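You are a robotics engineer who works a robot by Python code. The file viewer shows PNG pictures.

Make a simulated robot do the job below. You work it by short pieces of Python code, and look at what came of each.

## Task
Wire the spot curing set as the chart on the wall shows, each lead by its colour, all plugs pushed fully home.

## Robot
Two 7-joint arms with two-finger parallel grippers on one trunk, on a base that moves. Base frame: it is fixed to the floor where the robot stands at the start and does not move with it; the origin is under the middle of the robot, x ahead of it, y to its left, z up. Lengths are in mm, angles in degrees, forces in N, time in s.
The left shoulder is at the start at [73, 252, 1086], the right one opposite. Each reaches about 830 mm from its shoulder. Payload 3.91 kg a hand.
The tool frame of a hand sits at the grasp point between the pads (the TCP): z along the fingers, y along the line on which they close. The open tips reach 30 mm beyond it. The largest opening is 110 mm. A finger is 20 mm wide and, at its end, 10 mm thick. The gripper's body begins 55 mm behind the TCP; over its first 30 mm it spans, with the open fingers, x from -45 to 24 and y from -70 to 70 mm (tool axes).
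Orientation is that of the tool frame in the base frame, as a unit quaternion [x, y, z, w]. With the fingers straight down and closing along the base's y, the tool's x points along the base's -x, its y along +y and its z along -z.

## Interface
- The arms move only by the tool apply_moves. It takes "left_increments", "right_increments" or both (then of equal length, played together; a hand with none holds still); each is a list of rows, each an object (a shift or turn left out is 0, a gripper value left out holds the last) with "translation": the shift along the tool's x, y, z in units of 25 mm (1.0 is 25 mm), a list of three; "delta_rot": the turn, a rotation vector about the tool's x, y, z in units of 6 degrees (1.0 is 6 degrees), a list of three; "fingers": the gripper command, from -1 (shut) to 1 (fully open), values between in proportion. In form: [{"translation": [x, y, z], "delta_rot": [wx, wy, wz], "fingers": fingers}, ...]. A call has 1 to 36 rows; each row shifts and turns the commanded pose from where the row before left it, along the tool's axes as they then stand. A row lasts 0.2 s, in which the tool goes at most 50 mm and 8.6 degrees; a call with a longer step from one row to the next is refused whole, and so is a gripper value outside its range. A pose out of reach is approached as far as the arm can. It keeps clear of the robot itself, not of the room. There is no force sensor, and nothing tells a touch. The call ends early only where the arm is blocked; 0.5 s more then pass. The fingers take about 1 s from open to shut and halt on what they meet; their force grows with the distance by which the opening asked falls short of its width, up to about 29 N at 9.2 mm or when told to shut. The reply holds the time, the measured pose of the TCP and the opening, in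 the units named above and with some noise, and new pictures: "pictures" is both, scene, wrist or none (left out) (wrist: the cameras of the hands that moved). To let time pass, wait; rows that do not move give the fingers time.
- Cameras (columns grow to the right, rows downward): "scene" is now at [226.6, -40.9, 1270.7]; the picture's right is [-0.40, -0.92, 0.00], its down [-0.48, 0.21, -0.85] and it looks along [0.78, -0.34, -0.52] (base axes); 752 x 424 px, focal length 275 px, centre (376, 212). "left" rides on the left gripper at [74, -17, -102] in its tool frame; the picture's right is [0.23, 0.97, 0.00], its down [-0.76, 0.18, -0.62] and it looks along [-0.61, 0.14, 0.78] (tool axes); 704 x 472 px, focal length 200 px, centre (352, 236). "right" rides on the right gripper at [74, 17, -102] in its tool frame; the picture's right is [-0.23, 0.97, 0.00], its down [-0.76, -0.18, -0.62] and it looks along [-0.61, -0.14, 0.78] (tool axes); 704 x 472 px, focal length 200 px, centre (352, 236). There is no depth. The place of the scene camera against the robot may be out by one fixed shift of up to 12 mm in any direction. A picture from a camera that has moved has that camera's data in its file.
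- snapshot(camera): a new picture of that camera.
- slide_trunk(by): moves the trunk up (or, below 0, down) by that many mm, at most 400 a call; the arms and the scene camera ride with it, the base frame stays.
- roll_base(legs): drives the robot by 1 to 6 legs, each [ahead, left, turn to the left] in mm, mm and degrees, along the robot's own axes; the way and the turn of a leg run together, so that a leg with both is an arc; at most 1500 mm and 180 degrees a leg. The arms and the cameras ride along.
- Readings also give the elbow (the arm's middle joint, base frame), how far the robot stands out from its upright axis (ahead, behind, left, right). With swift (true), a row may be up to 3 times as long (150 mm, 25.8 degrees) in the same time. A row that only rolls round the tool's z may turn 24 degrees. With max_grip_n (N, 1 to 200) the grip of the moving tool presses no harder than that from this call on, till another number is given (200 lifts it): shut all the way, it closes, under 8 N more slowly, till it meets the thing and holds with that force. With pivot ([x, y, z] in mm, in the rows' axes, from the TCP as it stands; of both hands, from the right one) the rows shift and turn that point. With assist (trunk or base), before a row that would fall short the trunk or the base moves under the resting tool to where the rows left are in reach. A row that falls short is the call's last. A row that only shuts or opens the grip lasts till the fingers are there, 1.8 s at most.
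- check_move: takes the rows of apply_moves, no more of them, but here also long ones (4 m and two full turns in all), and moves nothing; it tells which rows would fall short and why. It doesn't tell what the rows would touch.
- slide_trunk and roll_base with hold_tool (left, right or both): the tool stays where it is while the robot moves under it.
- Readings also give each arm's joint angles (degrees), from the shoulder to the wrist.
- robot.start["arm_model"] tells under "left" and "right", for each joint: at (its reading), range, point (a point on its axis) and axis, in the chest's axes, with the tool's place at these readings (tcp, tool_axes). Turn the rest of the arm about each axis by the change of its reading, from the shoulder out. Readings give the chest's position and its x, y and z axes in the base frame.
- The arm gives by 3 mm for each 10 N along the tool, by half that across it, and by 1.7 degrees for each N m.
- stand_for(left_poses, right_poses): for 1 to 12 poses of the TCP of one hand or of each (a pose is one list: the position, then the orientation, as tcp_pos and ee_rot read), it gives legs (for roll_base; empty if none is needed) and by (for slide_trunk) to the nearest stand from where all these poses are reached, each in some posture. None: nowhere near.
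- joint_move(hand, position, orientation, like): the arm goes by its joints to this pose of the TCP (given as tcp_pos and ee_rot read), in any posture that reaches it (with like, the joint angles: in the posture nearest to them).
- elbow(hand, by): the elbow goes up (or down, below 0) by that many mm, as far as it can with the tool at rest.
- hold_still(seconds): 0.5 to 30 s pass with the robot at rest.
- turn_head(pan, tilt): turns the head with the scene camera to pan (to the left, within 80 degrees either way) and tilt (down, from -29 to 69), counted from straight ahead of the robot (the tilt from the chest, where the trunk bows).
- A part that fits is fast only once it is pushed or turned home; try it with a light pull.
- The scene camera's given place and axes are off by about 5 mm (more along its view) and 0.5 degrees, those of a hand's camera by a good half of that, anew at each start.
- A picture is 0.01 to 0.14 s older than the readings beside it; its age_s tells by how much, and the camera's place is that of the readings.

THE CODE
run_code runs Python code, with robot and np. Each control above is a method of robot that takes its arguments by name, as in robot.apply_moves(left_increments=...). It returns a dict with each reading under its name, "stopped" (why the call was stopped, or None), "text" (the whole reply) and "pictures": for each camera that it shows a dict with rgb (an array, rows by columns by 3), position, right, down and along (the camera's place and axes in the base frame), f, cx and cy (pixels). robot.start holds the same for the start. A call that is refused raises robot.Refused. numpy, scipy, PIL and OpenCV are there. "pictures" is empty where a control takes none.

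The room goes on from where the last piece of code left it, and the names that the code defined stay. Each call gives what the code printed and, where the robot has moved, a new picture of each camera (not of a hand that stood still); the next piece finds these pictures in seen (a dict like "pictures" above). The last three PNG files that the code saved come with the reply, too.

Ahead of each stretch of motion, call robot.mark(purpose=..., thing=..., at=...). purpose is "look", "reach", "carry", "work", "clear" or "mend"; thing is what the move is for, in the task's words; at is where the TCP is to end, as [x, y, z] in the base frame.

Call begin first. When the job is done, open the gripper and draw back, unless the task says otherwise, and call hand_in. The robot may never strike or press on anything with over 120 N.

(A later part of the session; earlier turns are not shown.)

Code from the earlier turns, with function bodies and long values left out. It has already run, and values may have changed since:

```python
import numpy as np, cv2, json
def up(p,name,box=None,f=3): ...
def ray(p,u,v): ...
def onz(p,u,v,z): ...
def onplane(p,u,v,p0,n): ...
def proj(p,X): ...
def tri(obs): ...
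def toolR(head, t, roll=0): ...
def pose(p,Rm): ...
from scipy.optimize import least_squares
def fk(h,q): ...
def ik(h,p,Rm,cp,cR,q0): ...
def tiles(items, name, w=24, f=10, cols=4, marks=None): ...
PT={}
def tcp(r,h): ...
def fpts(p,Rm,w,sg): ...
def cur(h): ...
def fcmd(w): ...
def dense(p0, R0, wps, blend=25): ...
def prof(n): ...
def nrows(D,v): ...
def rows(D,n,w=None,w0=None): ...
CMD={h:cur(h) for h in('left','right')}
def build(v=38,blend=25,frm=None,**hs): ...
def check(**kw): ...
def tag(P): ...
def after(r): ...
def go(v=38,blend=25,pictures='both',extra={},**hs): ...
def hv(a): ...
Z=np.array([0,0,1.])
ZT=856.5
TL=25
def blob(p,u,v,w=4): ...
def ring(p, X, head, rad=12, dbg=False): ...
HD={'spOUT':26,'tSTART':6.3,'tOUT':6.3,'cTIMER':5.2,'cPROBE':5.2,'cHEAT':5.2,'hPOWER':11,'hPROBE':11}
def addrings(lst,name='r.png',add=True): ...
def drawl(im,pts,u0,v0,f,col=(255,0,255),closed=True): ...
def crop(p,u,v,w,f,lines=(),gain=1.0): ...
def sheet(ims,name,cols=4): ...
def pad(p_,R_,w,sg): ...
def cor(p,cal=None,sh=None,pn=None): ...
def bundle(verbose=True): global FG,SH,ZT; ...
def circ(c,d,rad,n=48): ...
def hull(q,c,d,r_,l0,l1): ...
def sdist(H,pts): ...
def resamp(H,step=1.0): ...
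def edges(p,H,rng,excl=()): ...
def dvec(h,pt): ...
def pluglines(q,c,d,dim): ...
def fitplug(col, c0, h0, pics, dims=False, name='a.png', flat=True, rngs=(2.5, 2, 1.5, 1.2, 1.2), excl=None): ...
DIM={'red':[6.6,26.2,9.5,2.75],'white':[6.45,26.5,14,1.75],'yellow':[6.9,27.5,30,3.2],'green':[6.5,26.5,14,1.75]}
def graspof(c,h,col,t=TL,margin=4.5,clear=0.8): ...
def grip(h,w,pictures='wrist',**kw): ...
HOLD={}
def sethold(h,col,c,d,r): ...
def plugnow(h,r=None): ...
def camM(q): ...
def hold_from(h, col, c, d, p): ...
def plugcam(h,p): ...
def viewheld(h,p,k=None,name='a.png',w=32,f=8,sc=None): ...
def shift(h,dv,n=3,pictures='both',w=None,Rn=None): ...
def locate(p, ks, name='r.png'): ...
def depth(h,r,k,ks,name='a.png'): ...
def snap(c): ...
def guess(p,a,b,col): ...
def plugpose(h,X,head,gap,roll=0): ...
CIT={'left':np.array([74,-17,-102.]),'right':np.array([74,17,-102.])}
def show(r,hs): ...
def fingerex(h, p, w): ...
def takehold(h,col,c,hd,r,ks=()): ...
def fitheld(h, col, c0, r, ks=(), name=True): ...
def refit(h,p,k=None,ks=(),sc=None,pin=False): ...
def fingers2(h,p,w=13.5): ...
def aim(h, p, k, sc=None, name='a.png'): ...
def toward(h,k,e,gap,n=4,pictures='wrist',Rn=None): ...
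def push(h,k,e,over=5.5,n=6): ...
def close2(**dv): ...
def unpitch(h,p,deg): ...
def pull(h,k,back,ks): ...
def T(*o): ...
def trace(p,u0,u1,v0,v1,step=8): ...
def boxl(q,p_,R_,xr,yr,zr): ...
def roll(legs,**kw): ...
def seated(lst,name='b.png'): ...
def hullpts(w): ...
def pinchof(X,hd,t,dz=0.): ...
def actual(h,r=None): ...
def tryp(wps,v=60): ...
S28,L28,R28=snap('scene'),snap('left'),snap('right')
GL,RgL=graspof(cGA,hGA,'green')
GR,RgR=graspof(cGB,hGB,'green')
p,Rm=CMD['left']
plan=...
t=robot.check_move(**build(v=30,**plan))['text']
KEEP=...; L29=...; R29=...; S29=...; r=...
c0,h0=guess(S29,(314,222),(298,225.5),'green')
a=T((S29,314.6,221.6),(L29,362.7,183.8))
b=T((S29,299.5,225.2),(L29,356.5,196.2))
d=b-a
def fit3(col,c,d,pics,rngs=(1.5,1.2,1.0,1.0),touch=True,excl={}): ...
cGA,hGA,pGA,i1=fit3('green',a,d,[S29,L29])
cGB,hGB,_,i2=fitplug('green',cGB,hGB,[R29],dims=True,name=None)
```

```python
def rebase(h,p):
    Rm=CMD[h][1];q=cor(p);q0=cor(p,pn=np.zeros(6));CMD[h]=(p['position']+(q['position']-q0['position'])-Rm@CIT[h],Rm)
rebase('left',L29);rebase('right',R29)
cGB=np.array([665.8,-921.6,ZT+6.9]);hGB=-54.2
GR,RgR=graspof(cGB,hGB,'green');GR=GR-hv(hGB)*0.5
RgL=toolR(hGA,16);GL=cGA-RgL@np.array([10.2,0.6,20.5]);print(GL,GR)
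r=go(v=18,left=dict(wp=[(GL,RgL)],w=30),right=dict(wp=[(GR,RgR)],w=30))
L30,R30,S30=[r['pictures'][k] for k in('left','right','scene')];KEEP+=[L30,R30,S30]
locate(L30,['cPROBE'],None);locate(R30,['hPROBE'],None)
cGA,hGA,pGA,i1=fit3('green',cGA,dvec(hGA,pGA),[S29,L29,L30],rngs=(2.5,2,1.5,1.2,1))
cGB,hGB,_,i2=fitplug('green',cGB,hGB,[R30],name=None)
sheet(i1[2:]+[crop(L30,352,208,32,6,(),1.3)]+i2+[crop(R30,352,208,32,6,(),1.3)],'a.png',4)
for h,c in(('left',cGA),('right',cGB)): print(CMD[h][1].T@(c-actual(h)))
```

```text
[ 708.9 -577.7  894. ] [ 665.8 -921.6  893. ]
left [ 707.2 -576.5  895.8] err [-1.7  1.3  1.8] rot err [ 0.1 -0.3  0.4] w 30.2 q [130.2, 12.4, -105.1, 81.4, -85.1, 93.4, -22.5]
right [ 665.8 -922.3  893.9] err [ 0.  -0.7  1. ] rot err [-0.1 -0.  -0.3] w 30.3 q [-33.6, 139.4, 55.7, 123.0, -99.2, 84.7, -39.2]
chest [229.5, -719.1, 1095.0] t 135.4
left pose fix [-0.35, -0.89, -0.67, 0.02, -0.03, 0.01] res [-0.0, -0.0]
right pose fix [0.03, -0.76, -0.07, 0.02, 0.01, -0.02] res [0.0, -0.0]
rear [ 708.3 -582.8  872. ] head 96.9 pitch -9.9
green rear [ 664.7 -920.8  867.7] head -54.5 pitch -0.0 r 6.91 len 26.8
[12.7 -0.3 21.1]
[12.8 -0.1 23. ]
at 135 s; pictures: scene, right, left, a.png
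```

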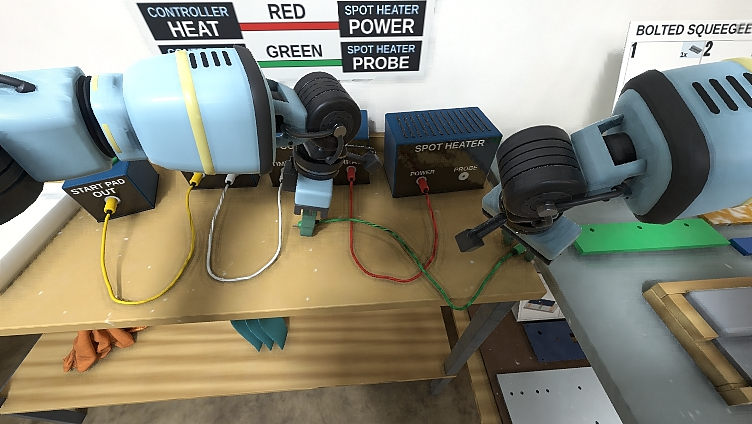

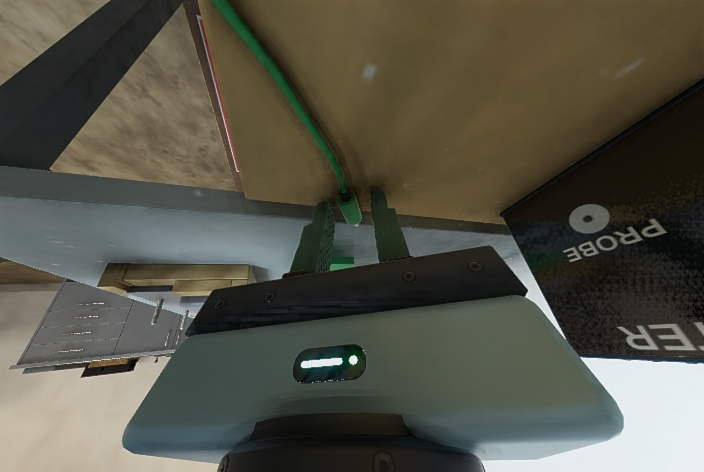

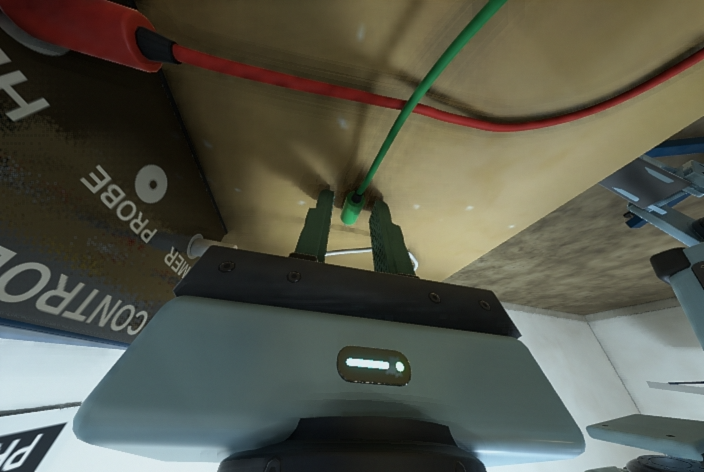

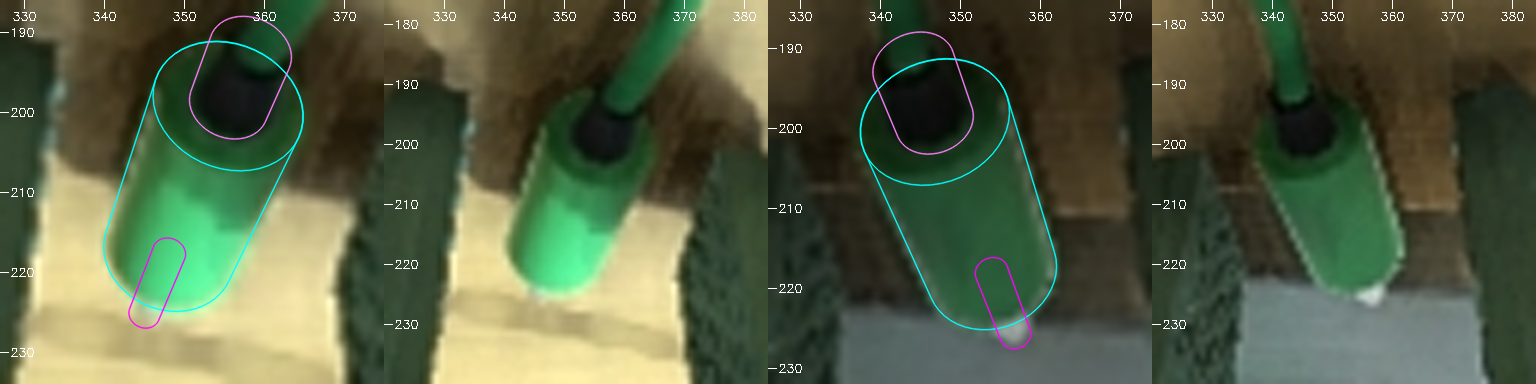

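```python
r=close2(left=-hv(97)*1.2-Z*0.5,right=-hv(-54)*1.0-Z*0.3)
fitheld('right','green',cGB,r,['hPROBE'])
p=r['pictures']['left'];KEEP.append(p);locate(p,['cPROBE'],None);Rm=tcp(r,'left')[1]
d=dvec(hGA,pGA);d-=Rm[:,1]*(d@Rm[:,1]);d/=np.linalg.norm(d)
HOLD['left']=dict(col='green');hold_from('left','green',cGA-Rm[:,1]*((cGA-cor(p)['position'])@Rm[:,1]-(plugcam('left',p)[0]-cor(p)['position'])@Rm[:,1] if False else 0),d,p)
refit('left',p);refit('left',p);print(HOLD['left']['c'],np.round(HOLD['left']['d'],3).tolist())
```

```text
left [ 708.1 -577.6  894.9] err [-1.   1.4  1.4] rot err [ 0.1 -0.3  0.4] w 12.7 q [130.2, 12.3, -105.0, 81.3, -85.1, 93.4, -22.5]
right [ 664.9 -920.4  893.7] err [-0.3  0.4  1. ] rot err [-0.1 -0.1 -0. ] w 12.8 q [-33.6, 139.6, 55.7, 123.1, -99.1, 84.7, -38.9]
chest [229.5, -719.1, 1095.0] t 136.1
right pose fix [-0.1, -0.32, 0.1, 0.01, -0.01, -0.02] res [-0.0, -0.0]
right rear [ 663.5 -919.4  867.7] in tool [12.6 -0.6 22.9] [-0.905, 0.0, 0.425]
left pose fix [-0.45, -0.19, -0.57, 0.01, -0.03, 0.0] res [-0.0, -0.0]
refit pitch -0.5 y 0.28 along -0.64 up -0.20
refit pitch -0.5 y -0.01 along -0.24 up -0.05
[12.2  0.9 20.3] [-0.891, -0.0, 0.454]
at 136 s; pictures: scene, right, left, g_right.png, a.png
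```

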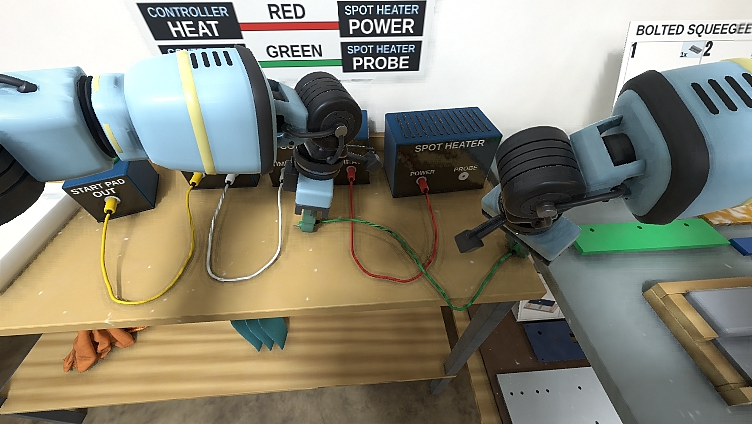

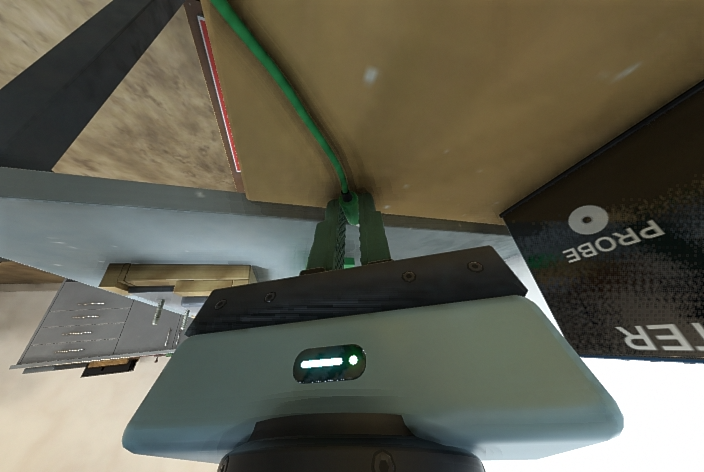

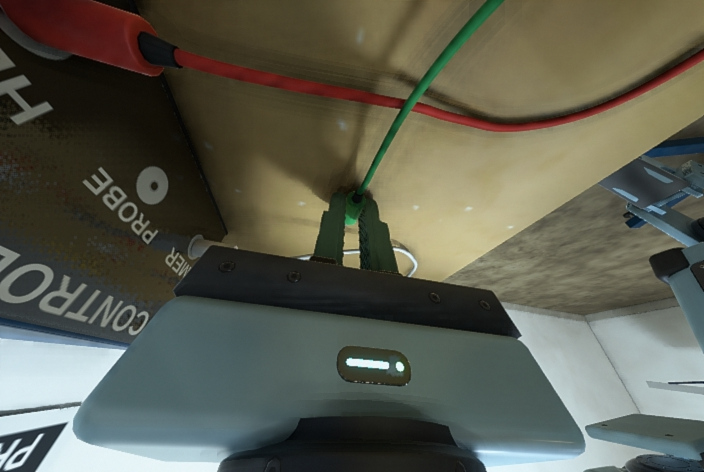

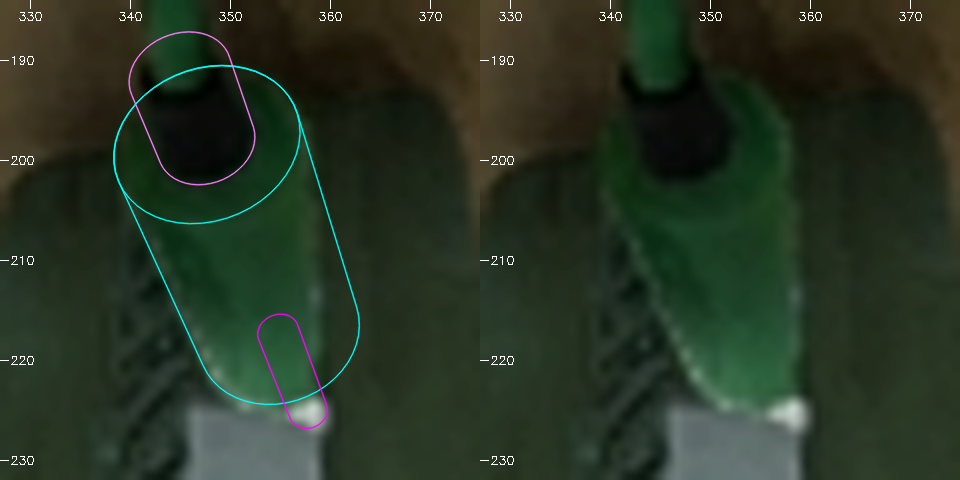

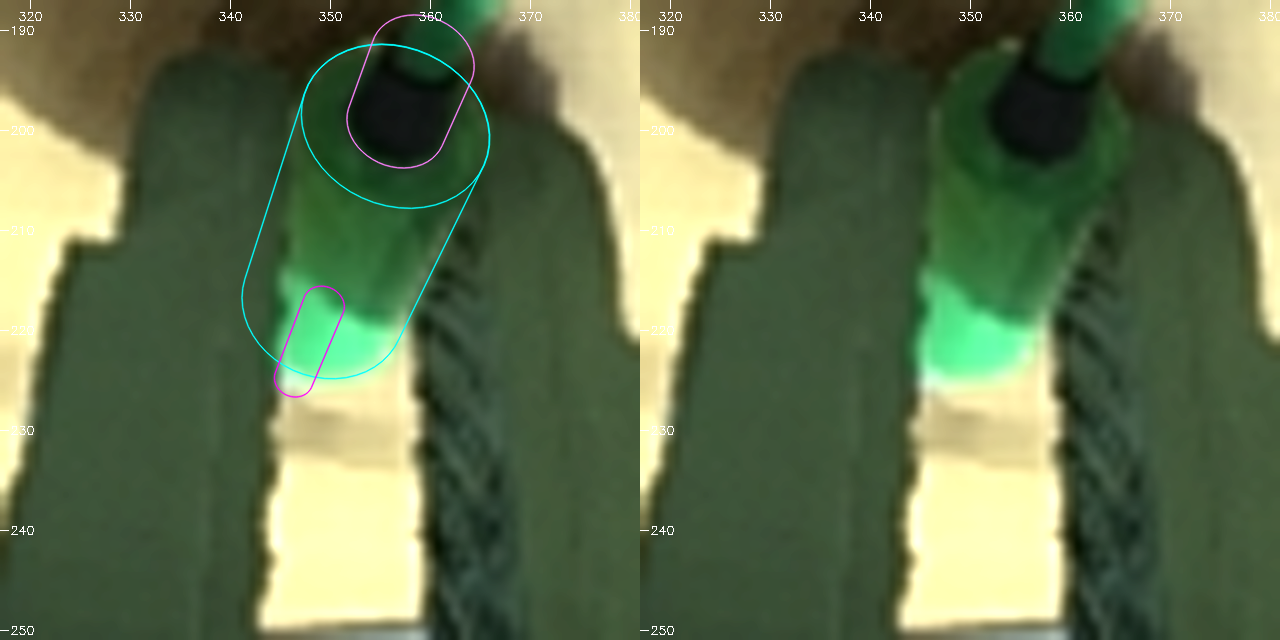

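```python
pqL,RhL=plugpose('left',PT['cPROBE'],HD['cPROBE'],14,0);pqR,RhR=plugpose('right',PT['hPROBE'],HD['hPROBE'],14,0)
plan=dict(left=dict(wp=[(CMD['left'][0]+[0,0,32],toolR(88,19)),(pqL-hv(5)*28+Z*3,toolR(15,26)),(pqL,RhL)]),
          right=dict(wp=[(CMD['right'][0]+[0,5,32],toolR(-48,TL)),(pqR-hv(11)*30+Z*3,toolR(4,TL)),(pqR,RhR)]))
t=robot.check_move(**build(v=30,left=dict(wp=plan['left']['wp']+[(pqL+hv(5)*34,RhL)]),right=dict(wp=plan['right']['wp']+[(pqR+hv(11)*34,RhR)])))['text'];print(t)
if 'every row' in t:
    robot.mark(purpose='carry',thing='green lead',at=pqL.round().tolist())
    r=go(v=30,**plan);L31,R31,S31=[r['pictures'][k] for k in('left','right','scene')];KEEP+=[L31,R31,S31]
    eL=aim('left',L31,'cPROBE',sc=R31,name='a.png');eR=aim('right',R31,'hPROBE',sc=L31,name='b.png')
```

```text
every row is in reach
left [ 766.  -577.6  924.1] err [-0.7  1.4  0.7] rot err [-0.1 -0.1  0.3] w 12.7 q [133.7, 21.6, -106.4, 94.2, -105.2, 69.2, -104.4]
right [ 762.8 -865.3  926.9] err [0.3 0.1 0.4] rot err [-0.3 -0.2 -0. ] w 12.8 q [-34.2, 137.1, 59.5, 110.5, -101.0, 60.1, -113.8]
chest [227.8, -717.9, 1096.8] t 140.3
ring off [1.4 0.2] n 20 | tip - socket: along -14.2 left 1.00 up 0.40 | head 5.4 pitch 0.1
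ring off [-0.5 -0.2] n 22 | tip - socket: along -13.7 left 0.71 up 0.70 | head 11.4 pitch 0.0
at 140 s; pictures: scene, right, left, a.png, b.png
```

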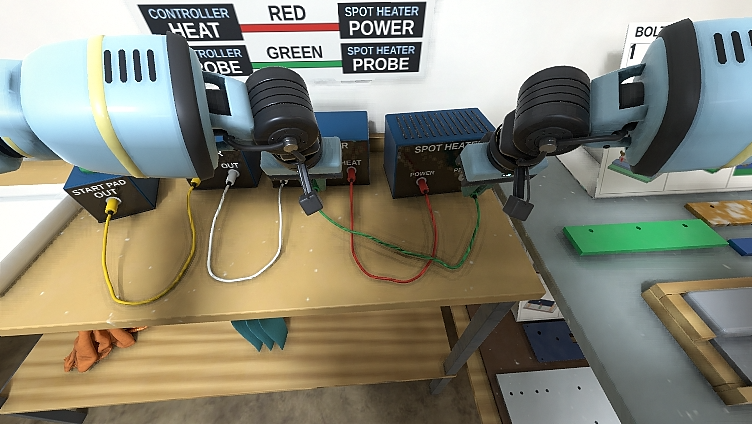

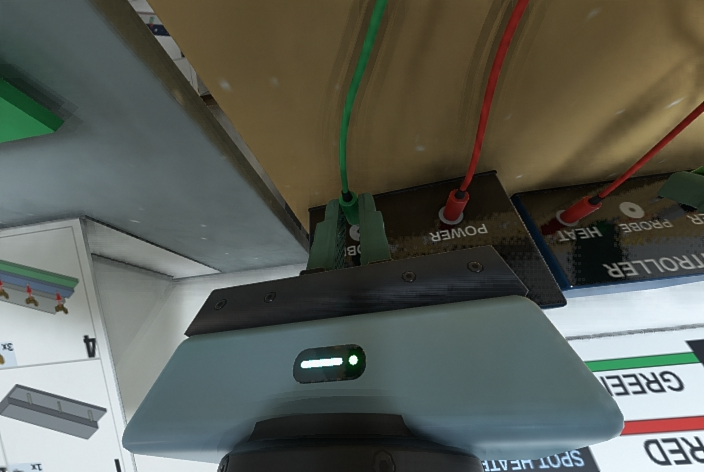

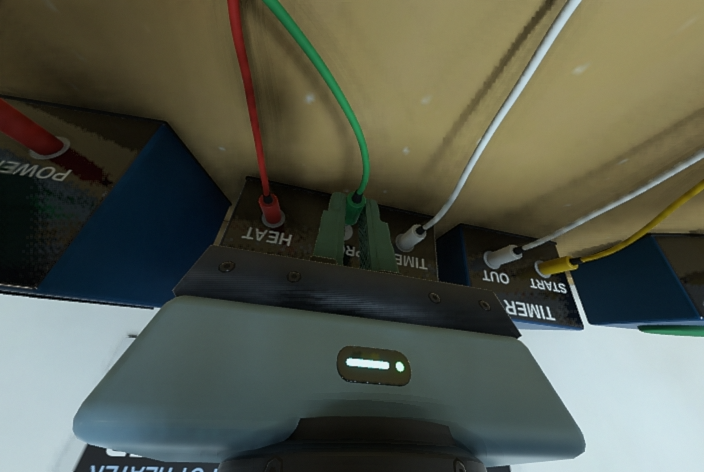

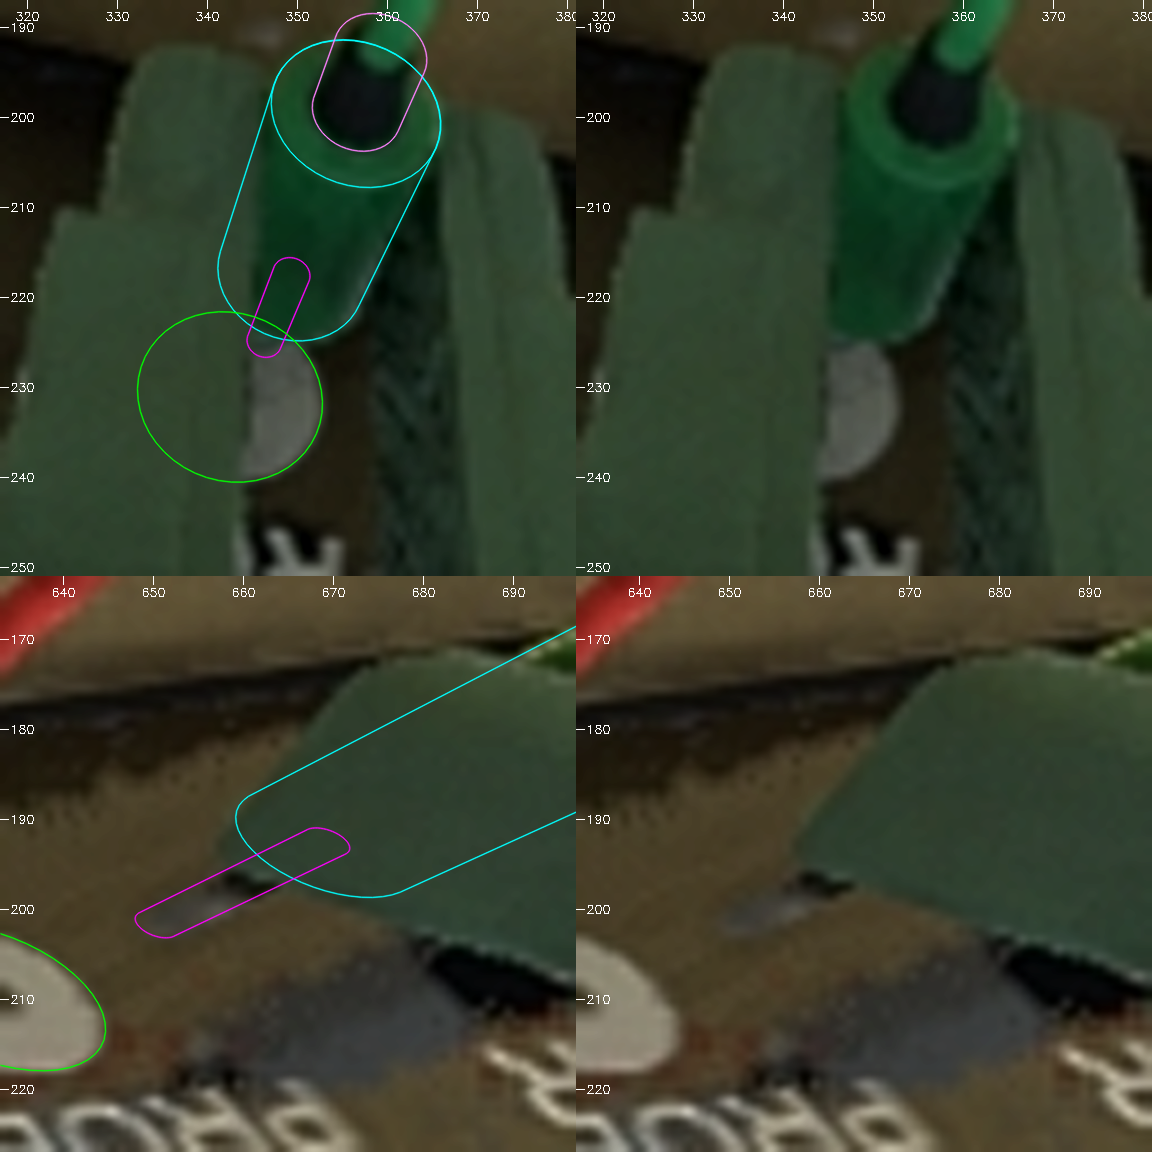

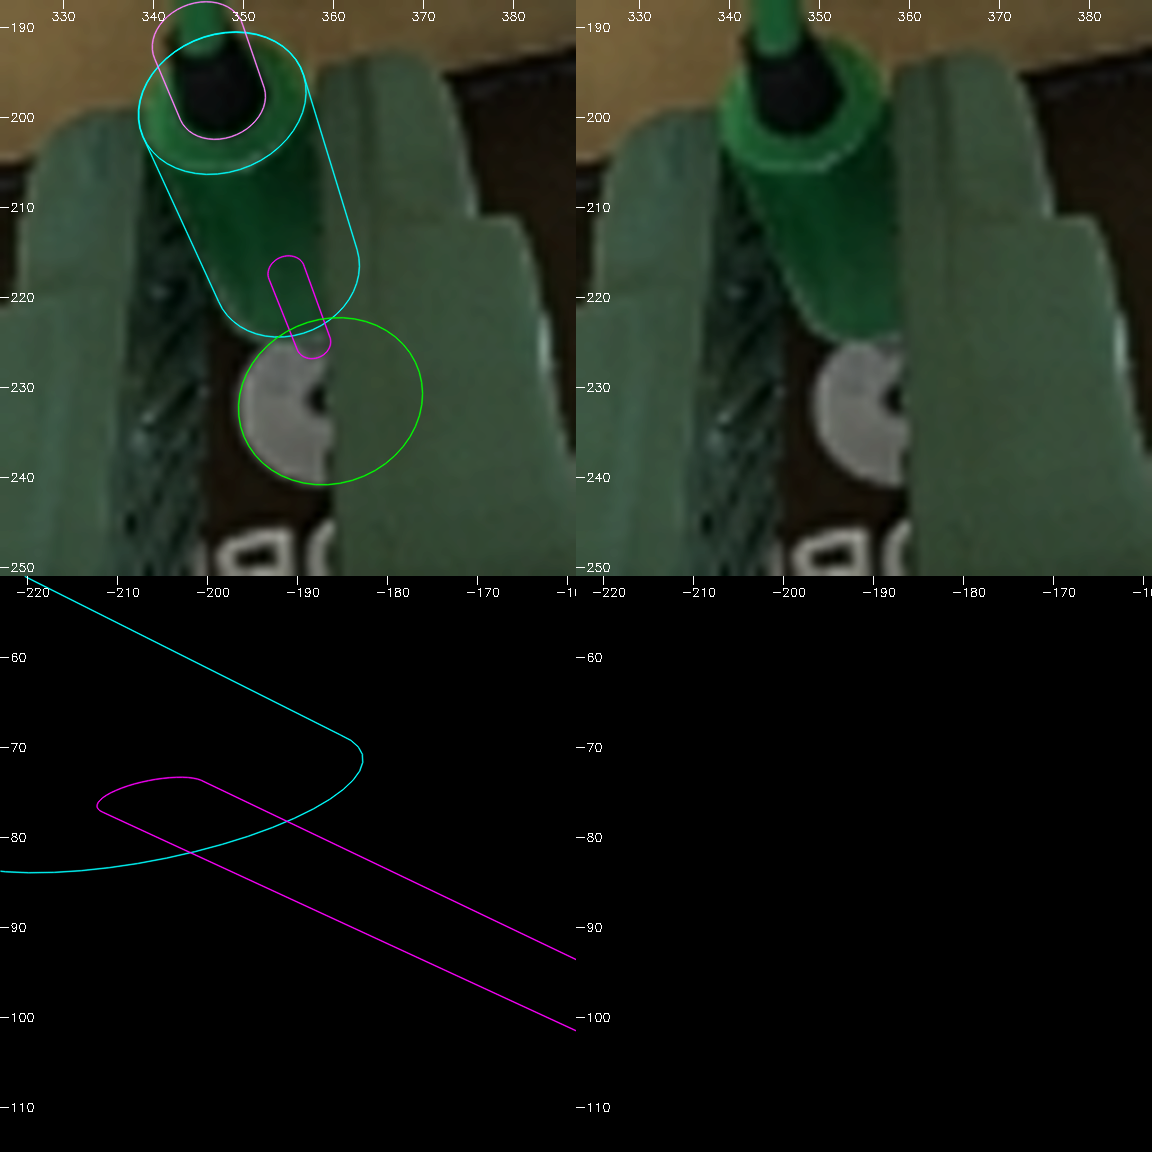

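```python
unpitch('right',R31,-1.0);eR=aim('right',R31,'hPROBE')
robot.mark(purpose='work',thing='green lead',at=(CMD['left'][0]+hv(5)*28).round().tolist())
kw={}
for h,k,e in(('left','cPROBE',eL),('right','hPROBE',eR)):
    p,Rm=CMD[h];p2=p-e-hv(HD[k])*2.5;kw[h+'_increments']=rows(dense(p,Rm,[(p2,Rm)]),4);CMD[h]=(p2,Rm)
r=robot.apply_moves(pictures='wrist',**kw);after(r);show(r,['left','right']);L32,R32=r['pictures']['left'],r['pictures']['right'];KEEP+=[L32,R32]
eL=aim('left',L32,'cPROBE',sc=R32,name='a.png');eR=aim('right',R32,'hPROBE',name='b.png')
```

```text
ring off [-0.5 -0.2] n 21 | tip - socket: along -13.7 left 0.71 up 1.26 | head 11.4 pitch 1.0
left [ 778.5 -579.1  923.5] err [ 0.1 -0.1  0.5] rot err [-0.1 -0.1  0.3] w 12.7 q [133.3, 20.6, -106.2, 91.0, -104.7, 68.8, -106.6]
right [ 773.3 -863.8  926. ] err [-0.3  0.   0.9] rot err [-0.2 -0.2 -0.1] w 12.8 q [-35.2, 137.6, 60.4, 108.3, -100.6, 60.1, -115.3]
chest [229.0, -718.7, 1095.9] t 141.5
ring off [-0.4  0.5] n 12 | tip - socket: along -1.7 left 0.12 up -0.27 | head 5.4 pitch 0.2
ring off [0.6 1. ] n 18 | tip - socket: along -3.0 left -0.85 up -0.46 | head 11.5 pitch 1.1
at 142 s; pictures: scene, right, left, a.png, b.png
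```

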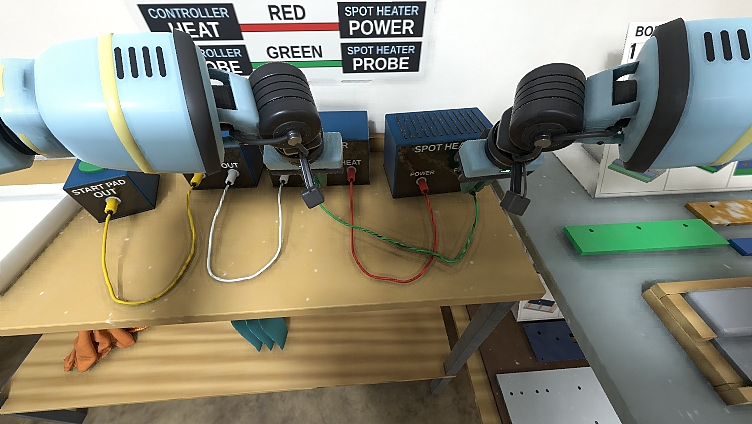

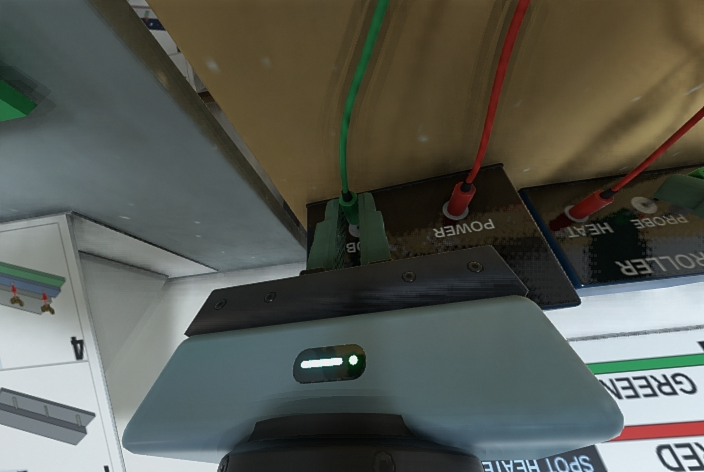

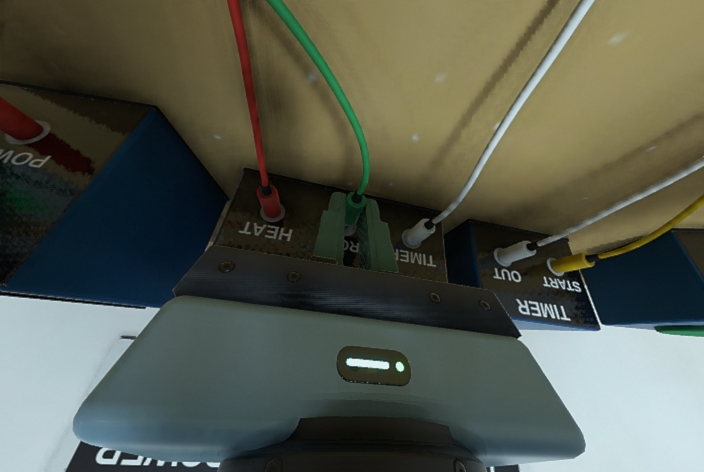

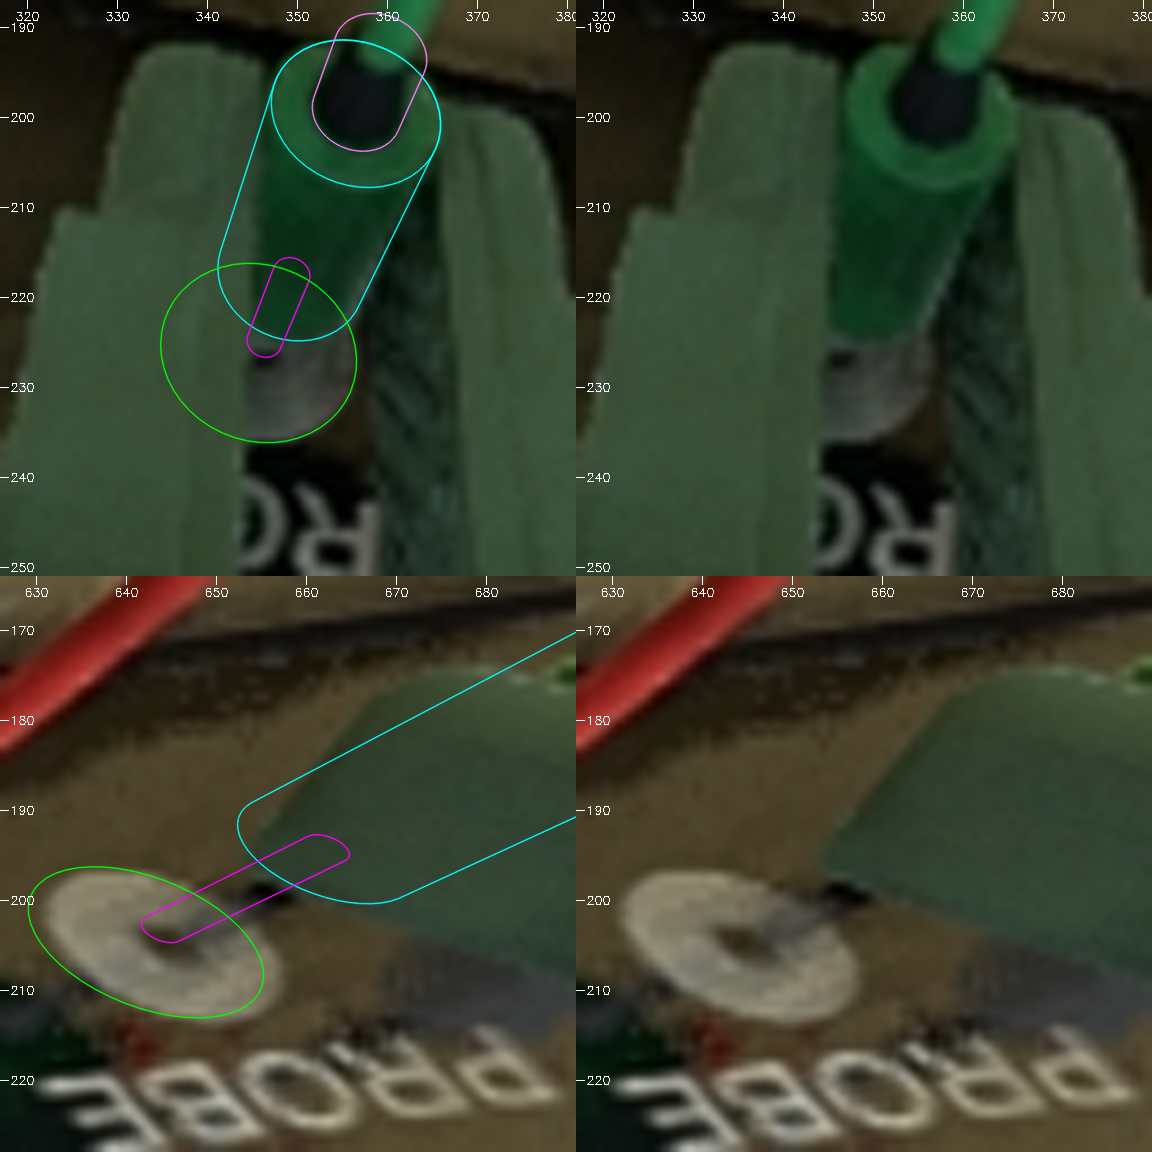

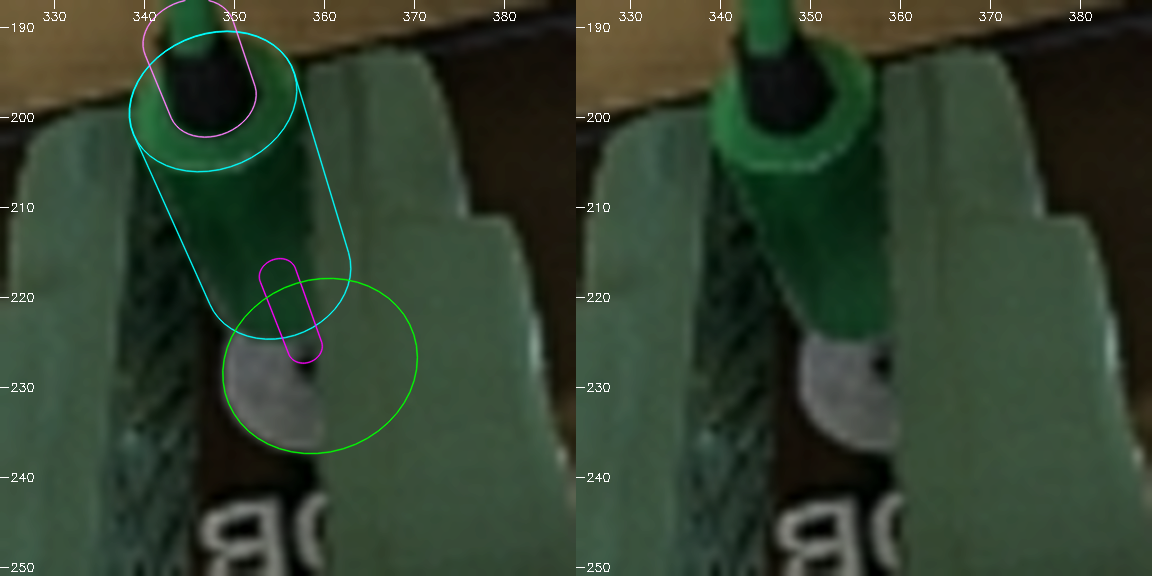

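```python
r=push('left','cPROBE',eL*np.array([1,1,0.5]),over=6,n=7);p=r['pictures']['left'];e=aim('left',p,'cPROBE',sc=snap('right'))
```

```text
left [ 793.  -576.5  923.6] err [-7.1  0.7  0.5] rot err [0.2 0.7 0.5] w 12.7 q [132.7, 18.6, -106.6, 85.5, -102.5, 67.8, -110.4]
chest [226.1, -718.5, 1099.2] t 143.4
ring off [ 0.5 -0.5] n 8 | tip - socket: along 12.8 left -0.15 up 0.40 | head 5.4 pitch -0.6
at 143 s; pictures: scene, left, a.png
```

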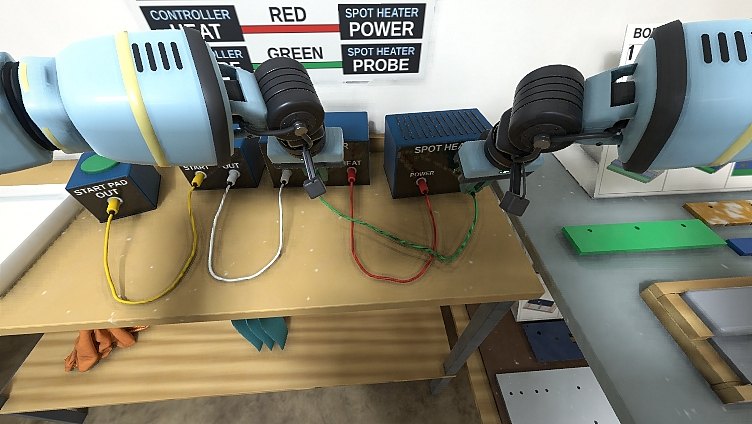

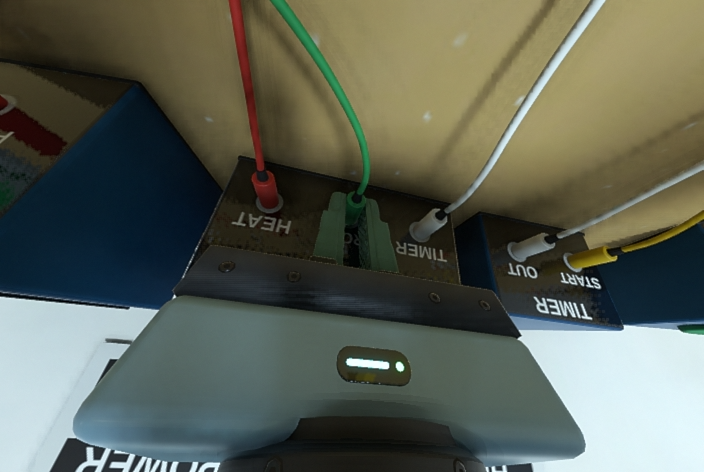

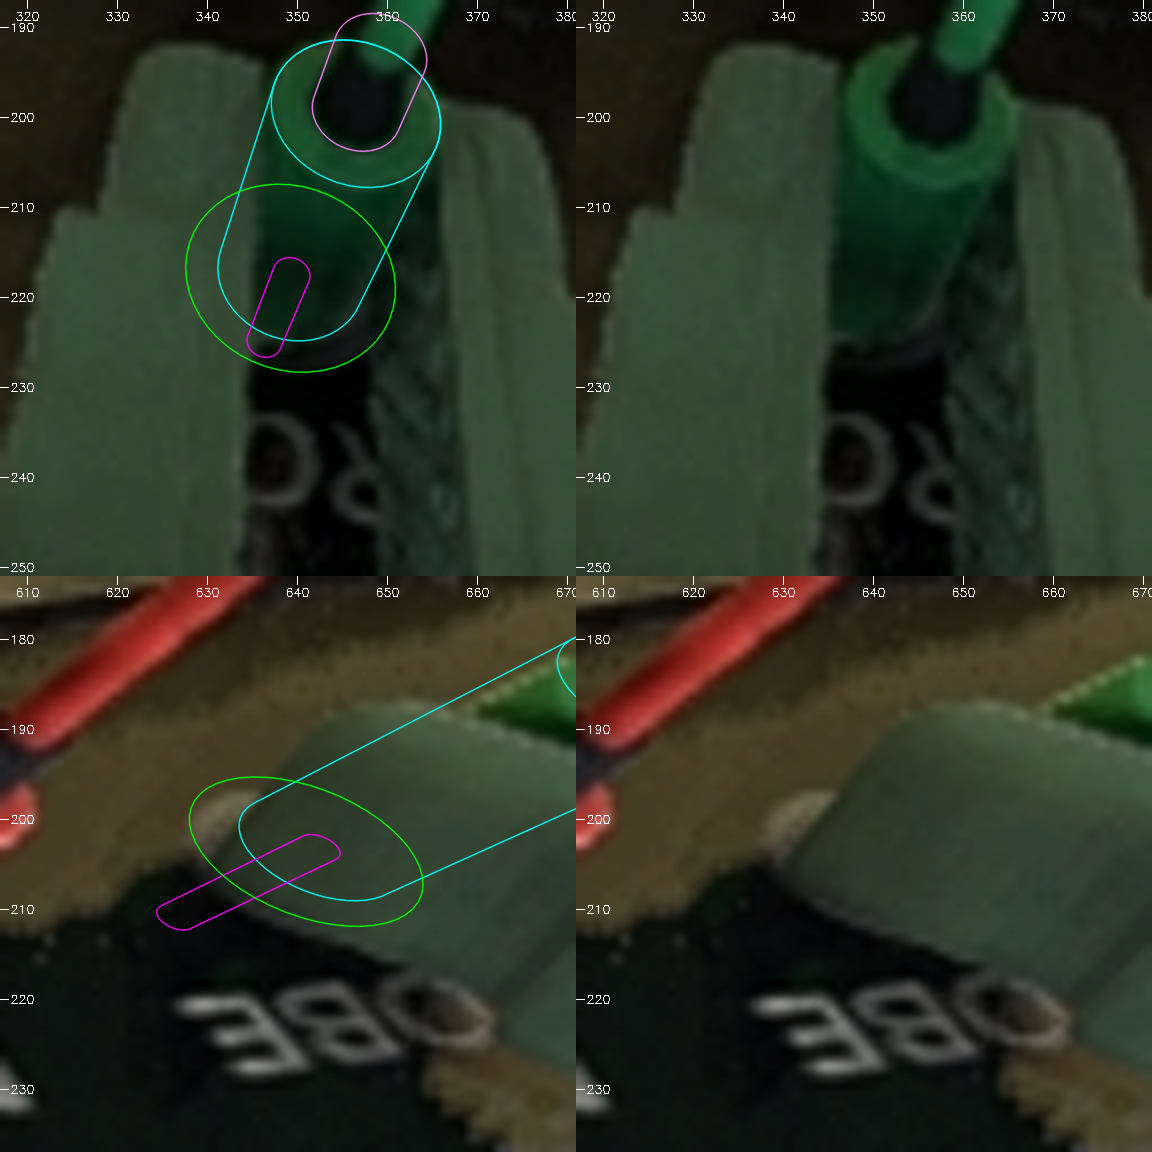

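```python
r=shift('left',-hv(HD['cPROBE'])*8.5,3,'wrist');p=r['pictures']['left'];KEEP.append(p);e=aim('left',p,'cPROBE')
```

```text
left [ 794.6 -576.4  923.4] err [2.9 1.6 0.3] rot err [ 0.1 -0.3  0.5] w 12.7 q [132.9, 19.2, -106.8, 87.1, -103.9, 67.5, -108.8]
chest [229.2, -718.1, 1098.4] t 144.2
ring off [0.5 0.9] n 10 | tip - socket: along 14.6 left 0.21 up -0.67 | head 5.4 pitch 0.4
at 144 s; pictures: scene, a.png
```

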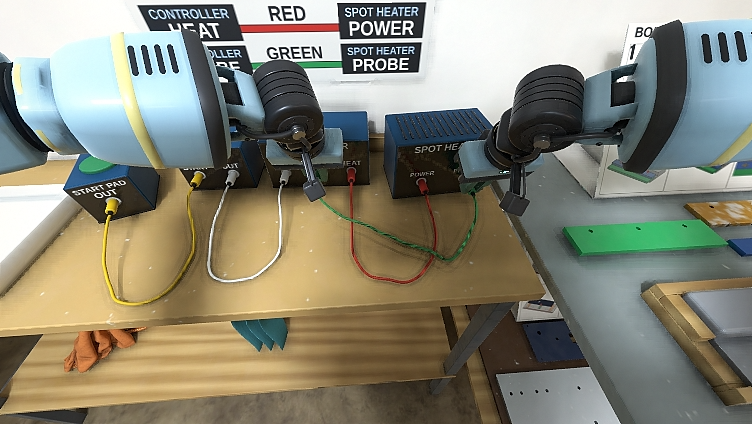

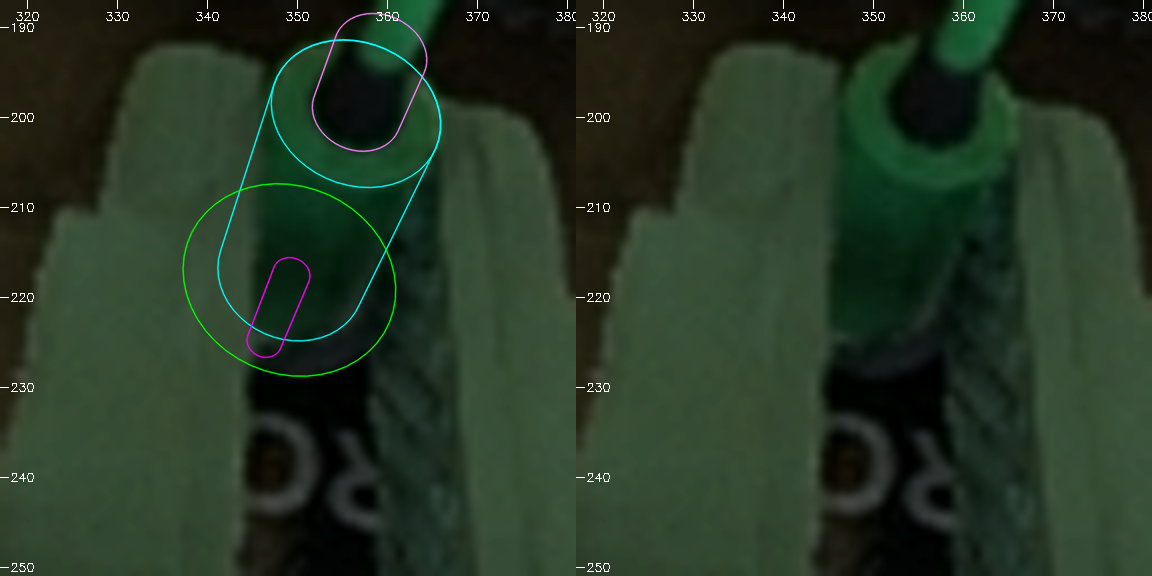

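```python
robot.mark(purpose='clear',thing='green lead',at=CMD['left'][0].round().tolist())
r=grip('left',32,'none')
R33=snap('right');eR=aim('right',R33,'hPROBE')
```

```text
left [ 790.8 -577.1  922.2] err [-0.8  0.9 -0.9] rot err [ 0.1 -0.2  0. ] w 31.9 q [132.9, 19.5, -106.8, 87.7, -104.0, 67.3, -109.0]
chest [228.4, -718.6, 1098.5] t 144.8
ring off [-1.1 -0.2] n 18 | tip - socket: along -4.5 left -0.52 up 0.12 | head 11.5 pitch 1.0
at 145 s; pictures: scene, left, a.png
```

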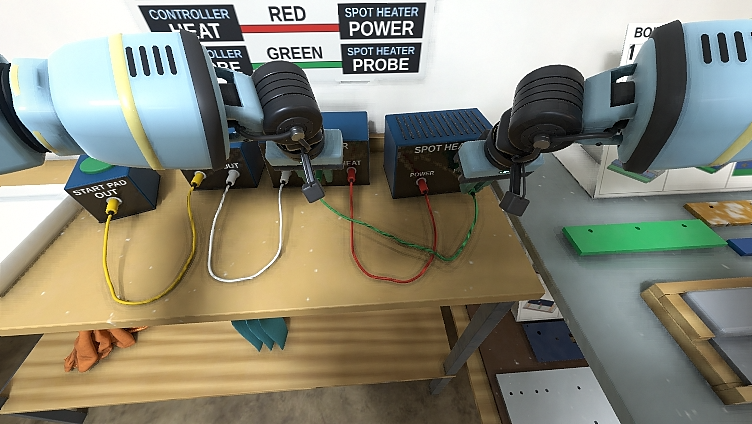

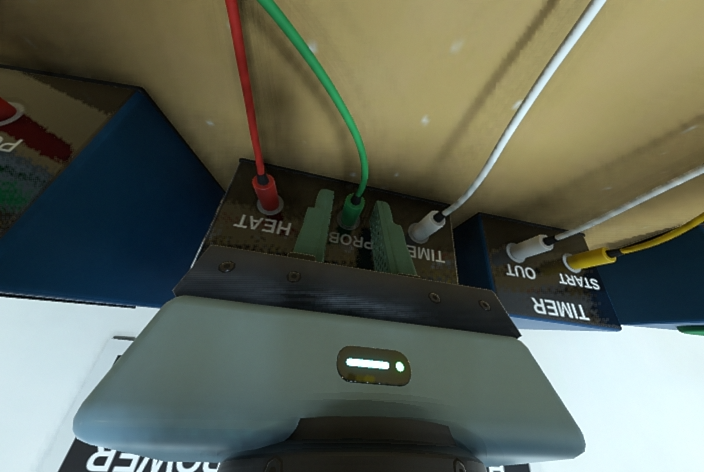

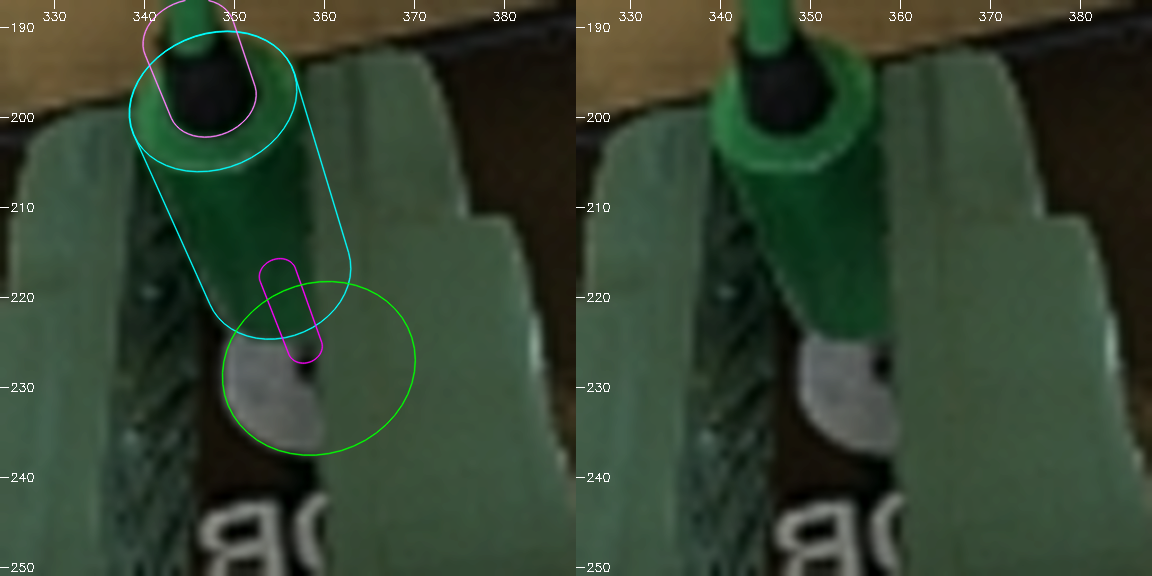

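```python
n_=hv(HD['hPROBE']);e=-n_*3.7-hv(HD['hPROBE']+90)*0.6-Z*0.15
robot.mark(purpose='work',thing='green lead',at=(CMD['right'][0]+n_*17.7).round().tolist())
r=push('right','hPROBE',e,over=6,n=7);p=r['pictures']['right'];e=aim('right',p,'hPROBE')
```

```text
right [ 789.2 -860.2  925.3] err [-7.6 -1.7 -0. ] rot err [-0.6  0.6 -0.3] w 12.8 q [-36.4, 140.3, 60.5, 102.8, -97.7, 59.6, -118.6]
chest [226.0, -718.9, 1098.7] t 146.6
ring off [-0.3 -1.6] n 8 | tip - socket: along 12.8 left 0.16 up 0.49 | head 11.2 pitch 0.2
at 147 s; pictures: scene, right, a.png
```

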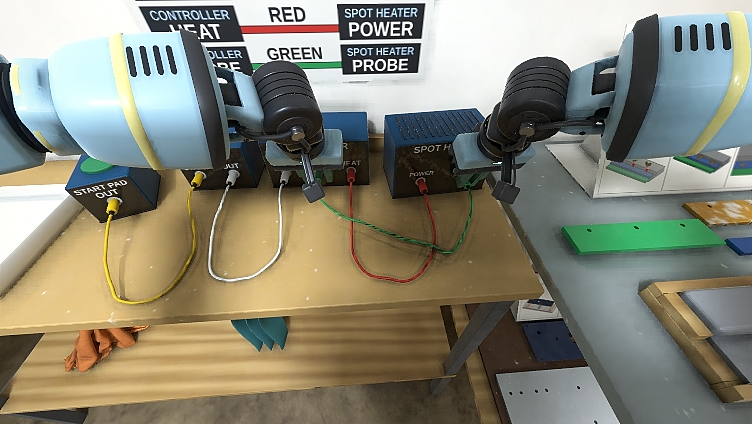

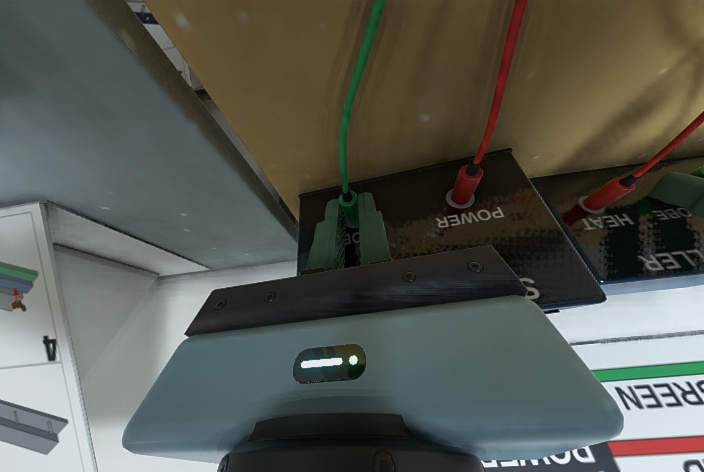

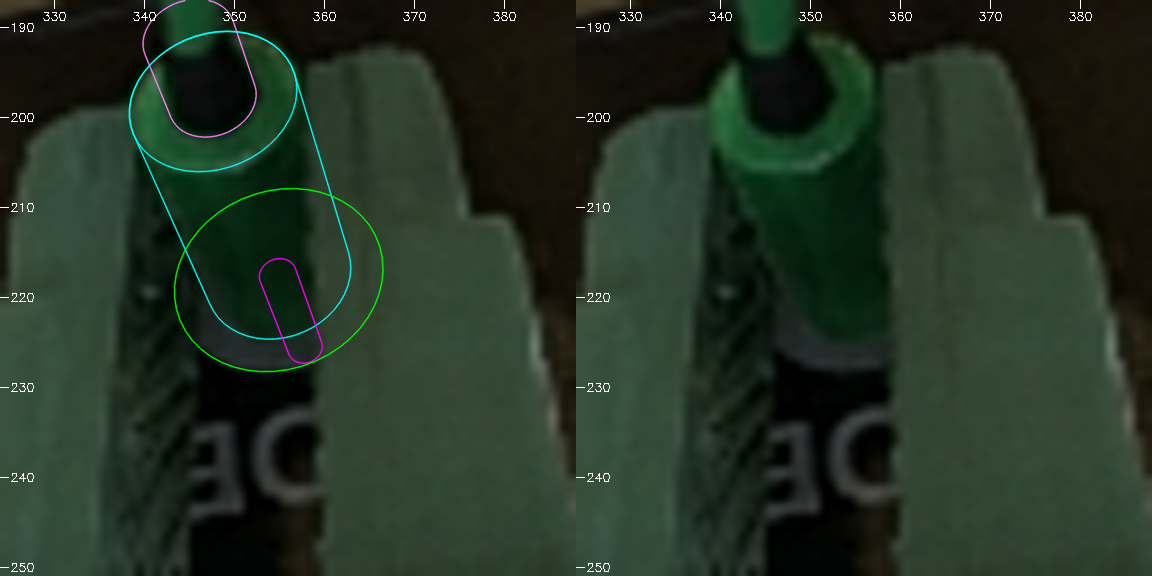

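```python
r=shift('right',-n_*8.8,3,'wrist');p=r['pictures']['right'];KEEP.append(p);e=aim('right',p,'hPROBE')
```

```text
right [ 789.1 -860.5  925.9] err [ 1.  -0.2  0.6] rot err [-0.5  0.2 -0.4] w 12.8 q [-36.0, 139.8, 60.1, 104.0, -98.8, 59.2, -117.5]
chest [229.5, -718.1, 1098.0] t 147.4
ring off [ 0.4 -0. ] n 9 | tip - socket: along 13.1 left -0.02 up 0.23 | head 11.4 pitch 0.8
at 147 s; pictures: scene, a.png
```

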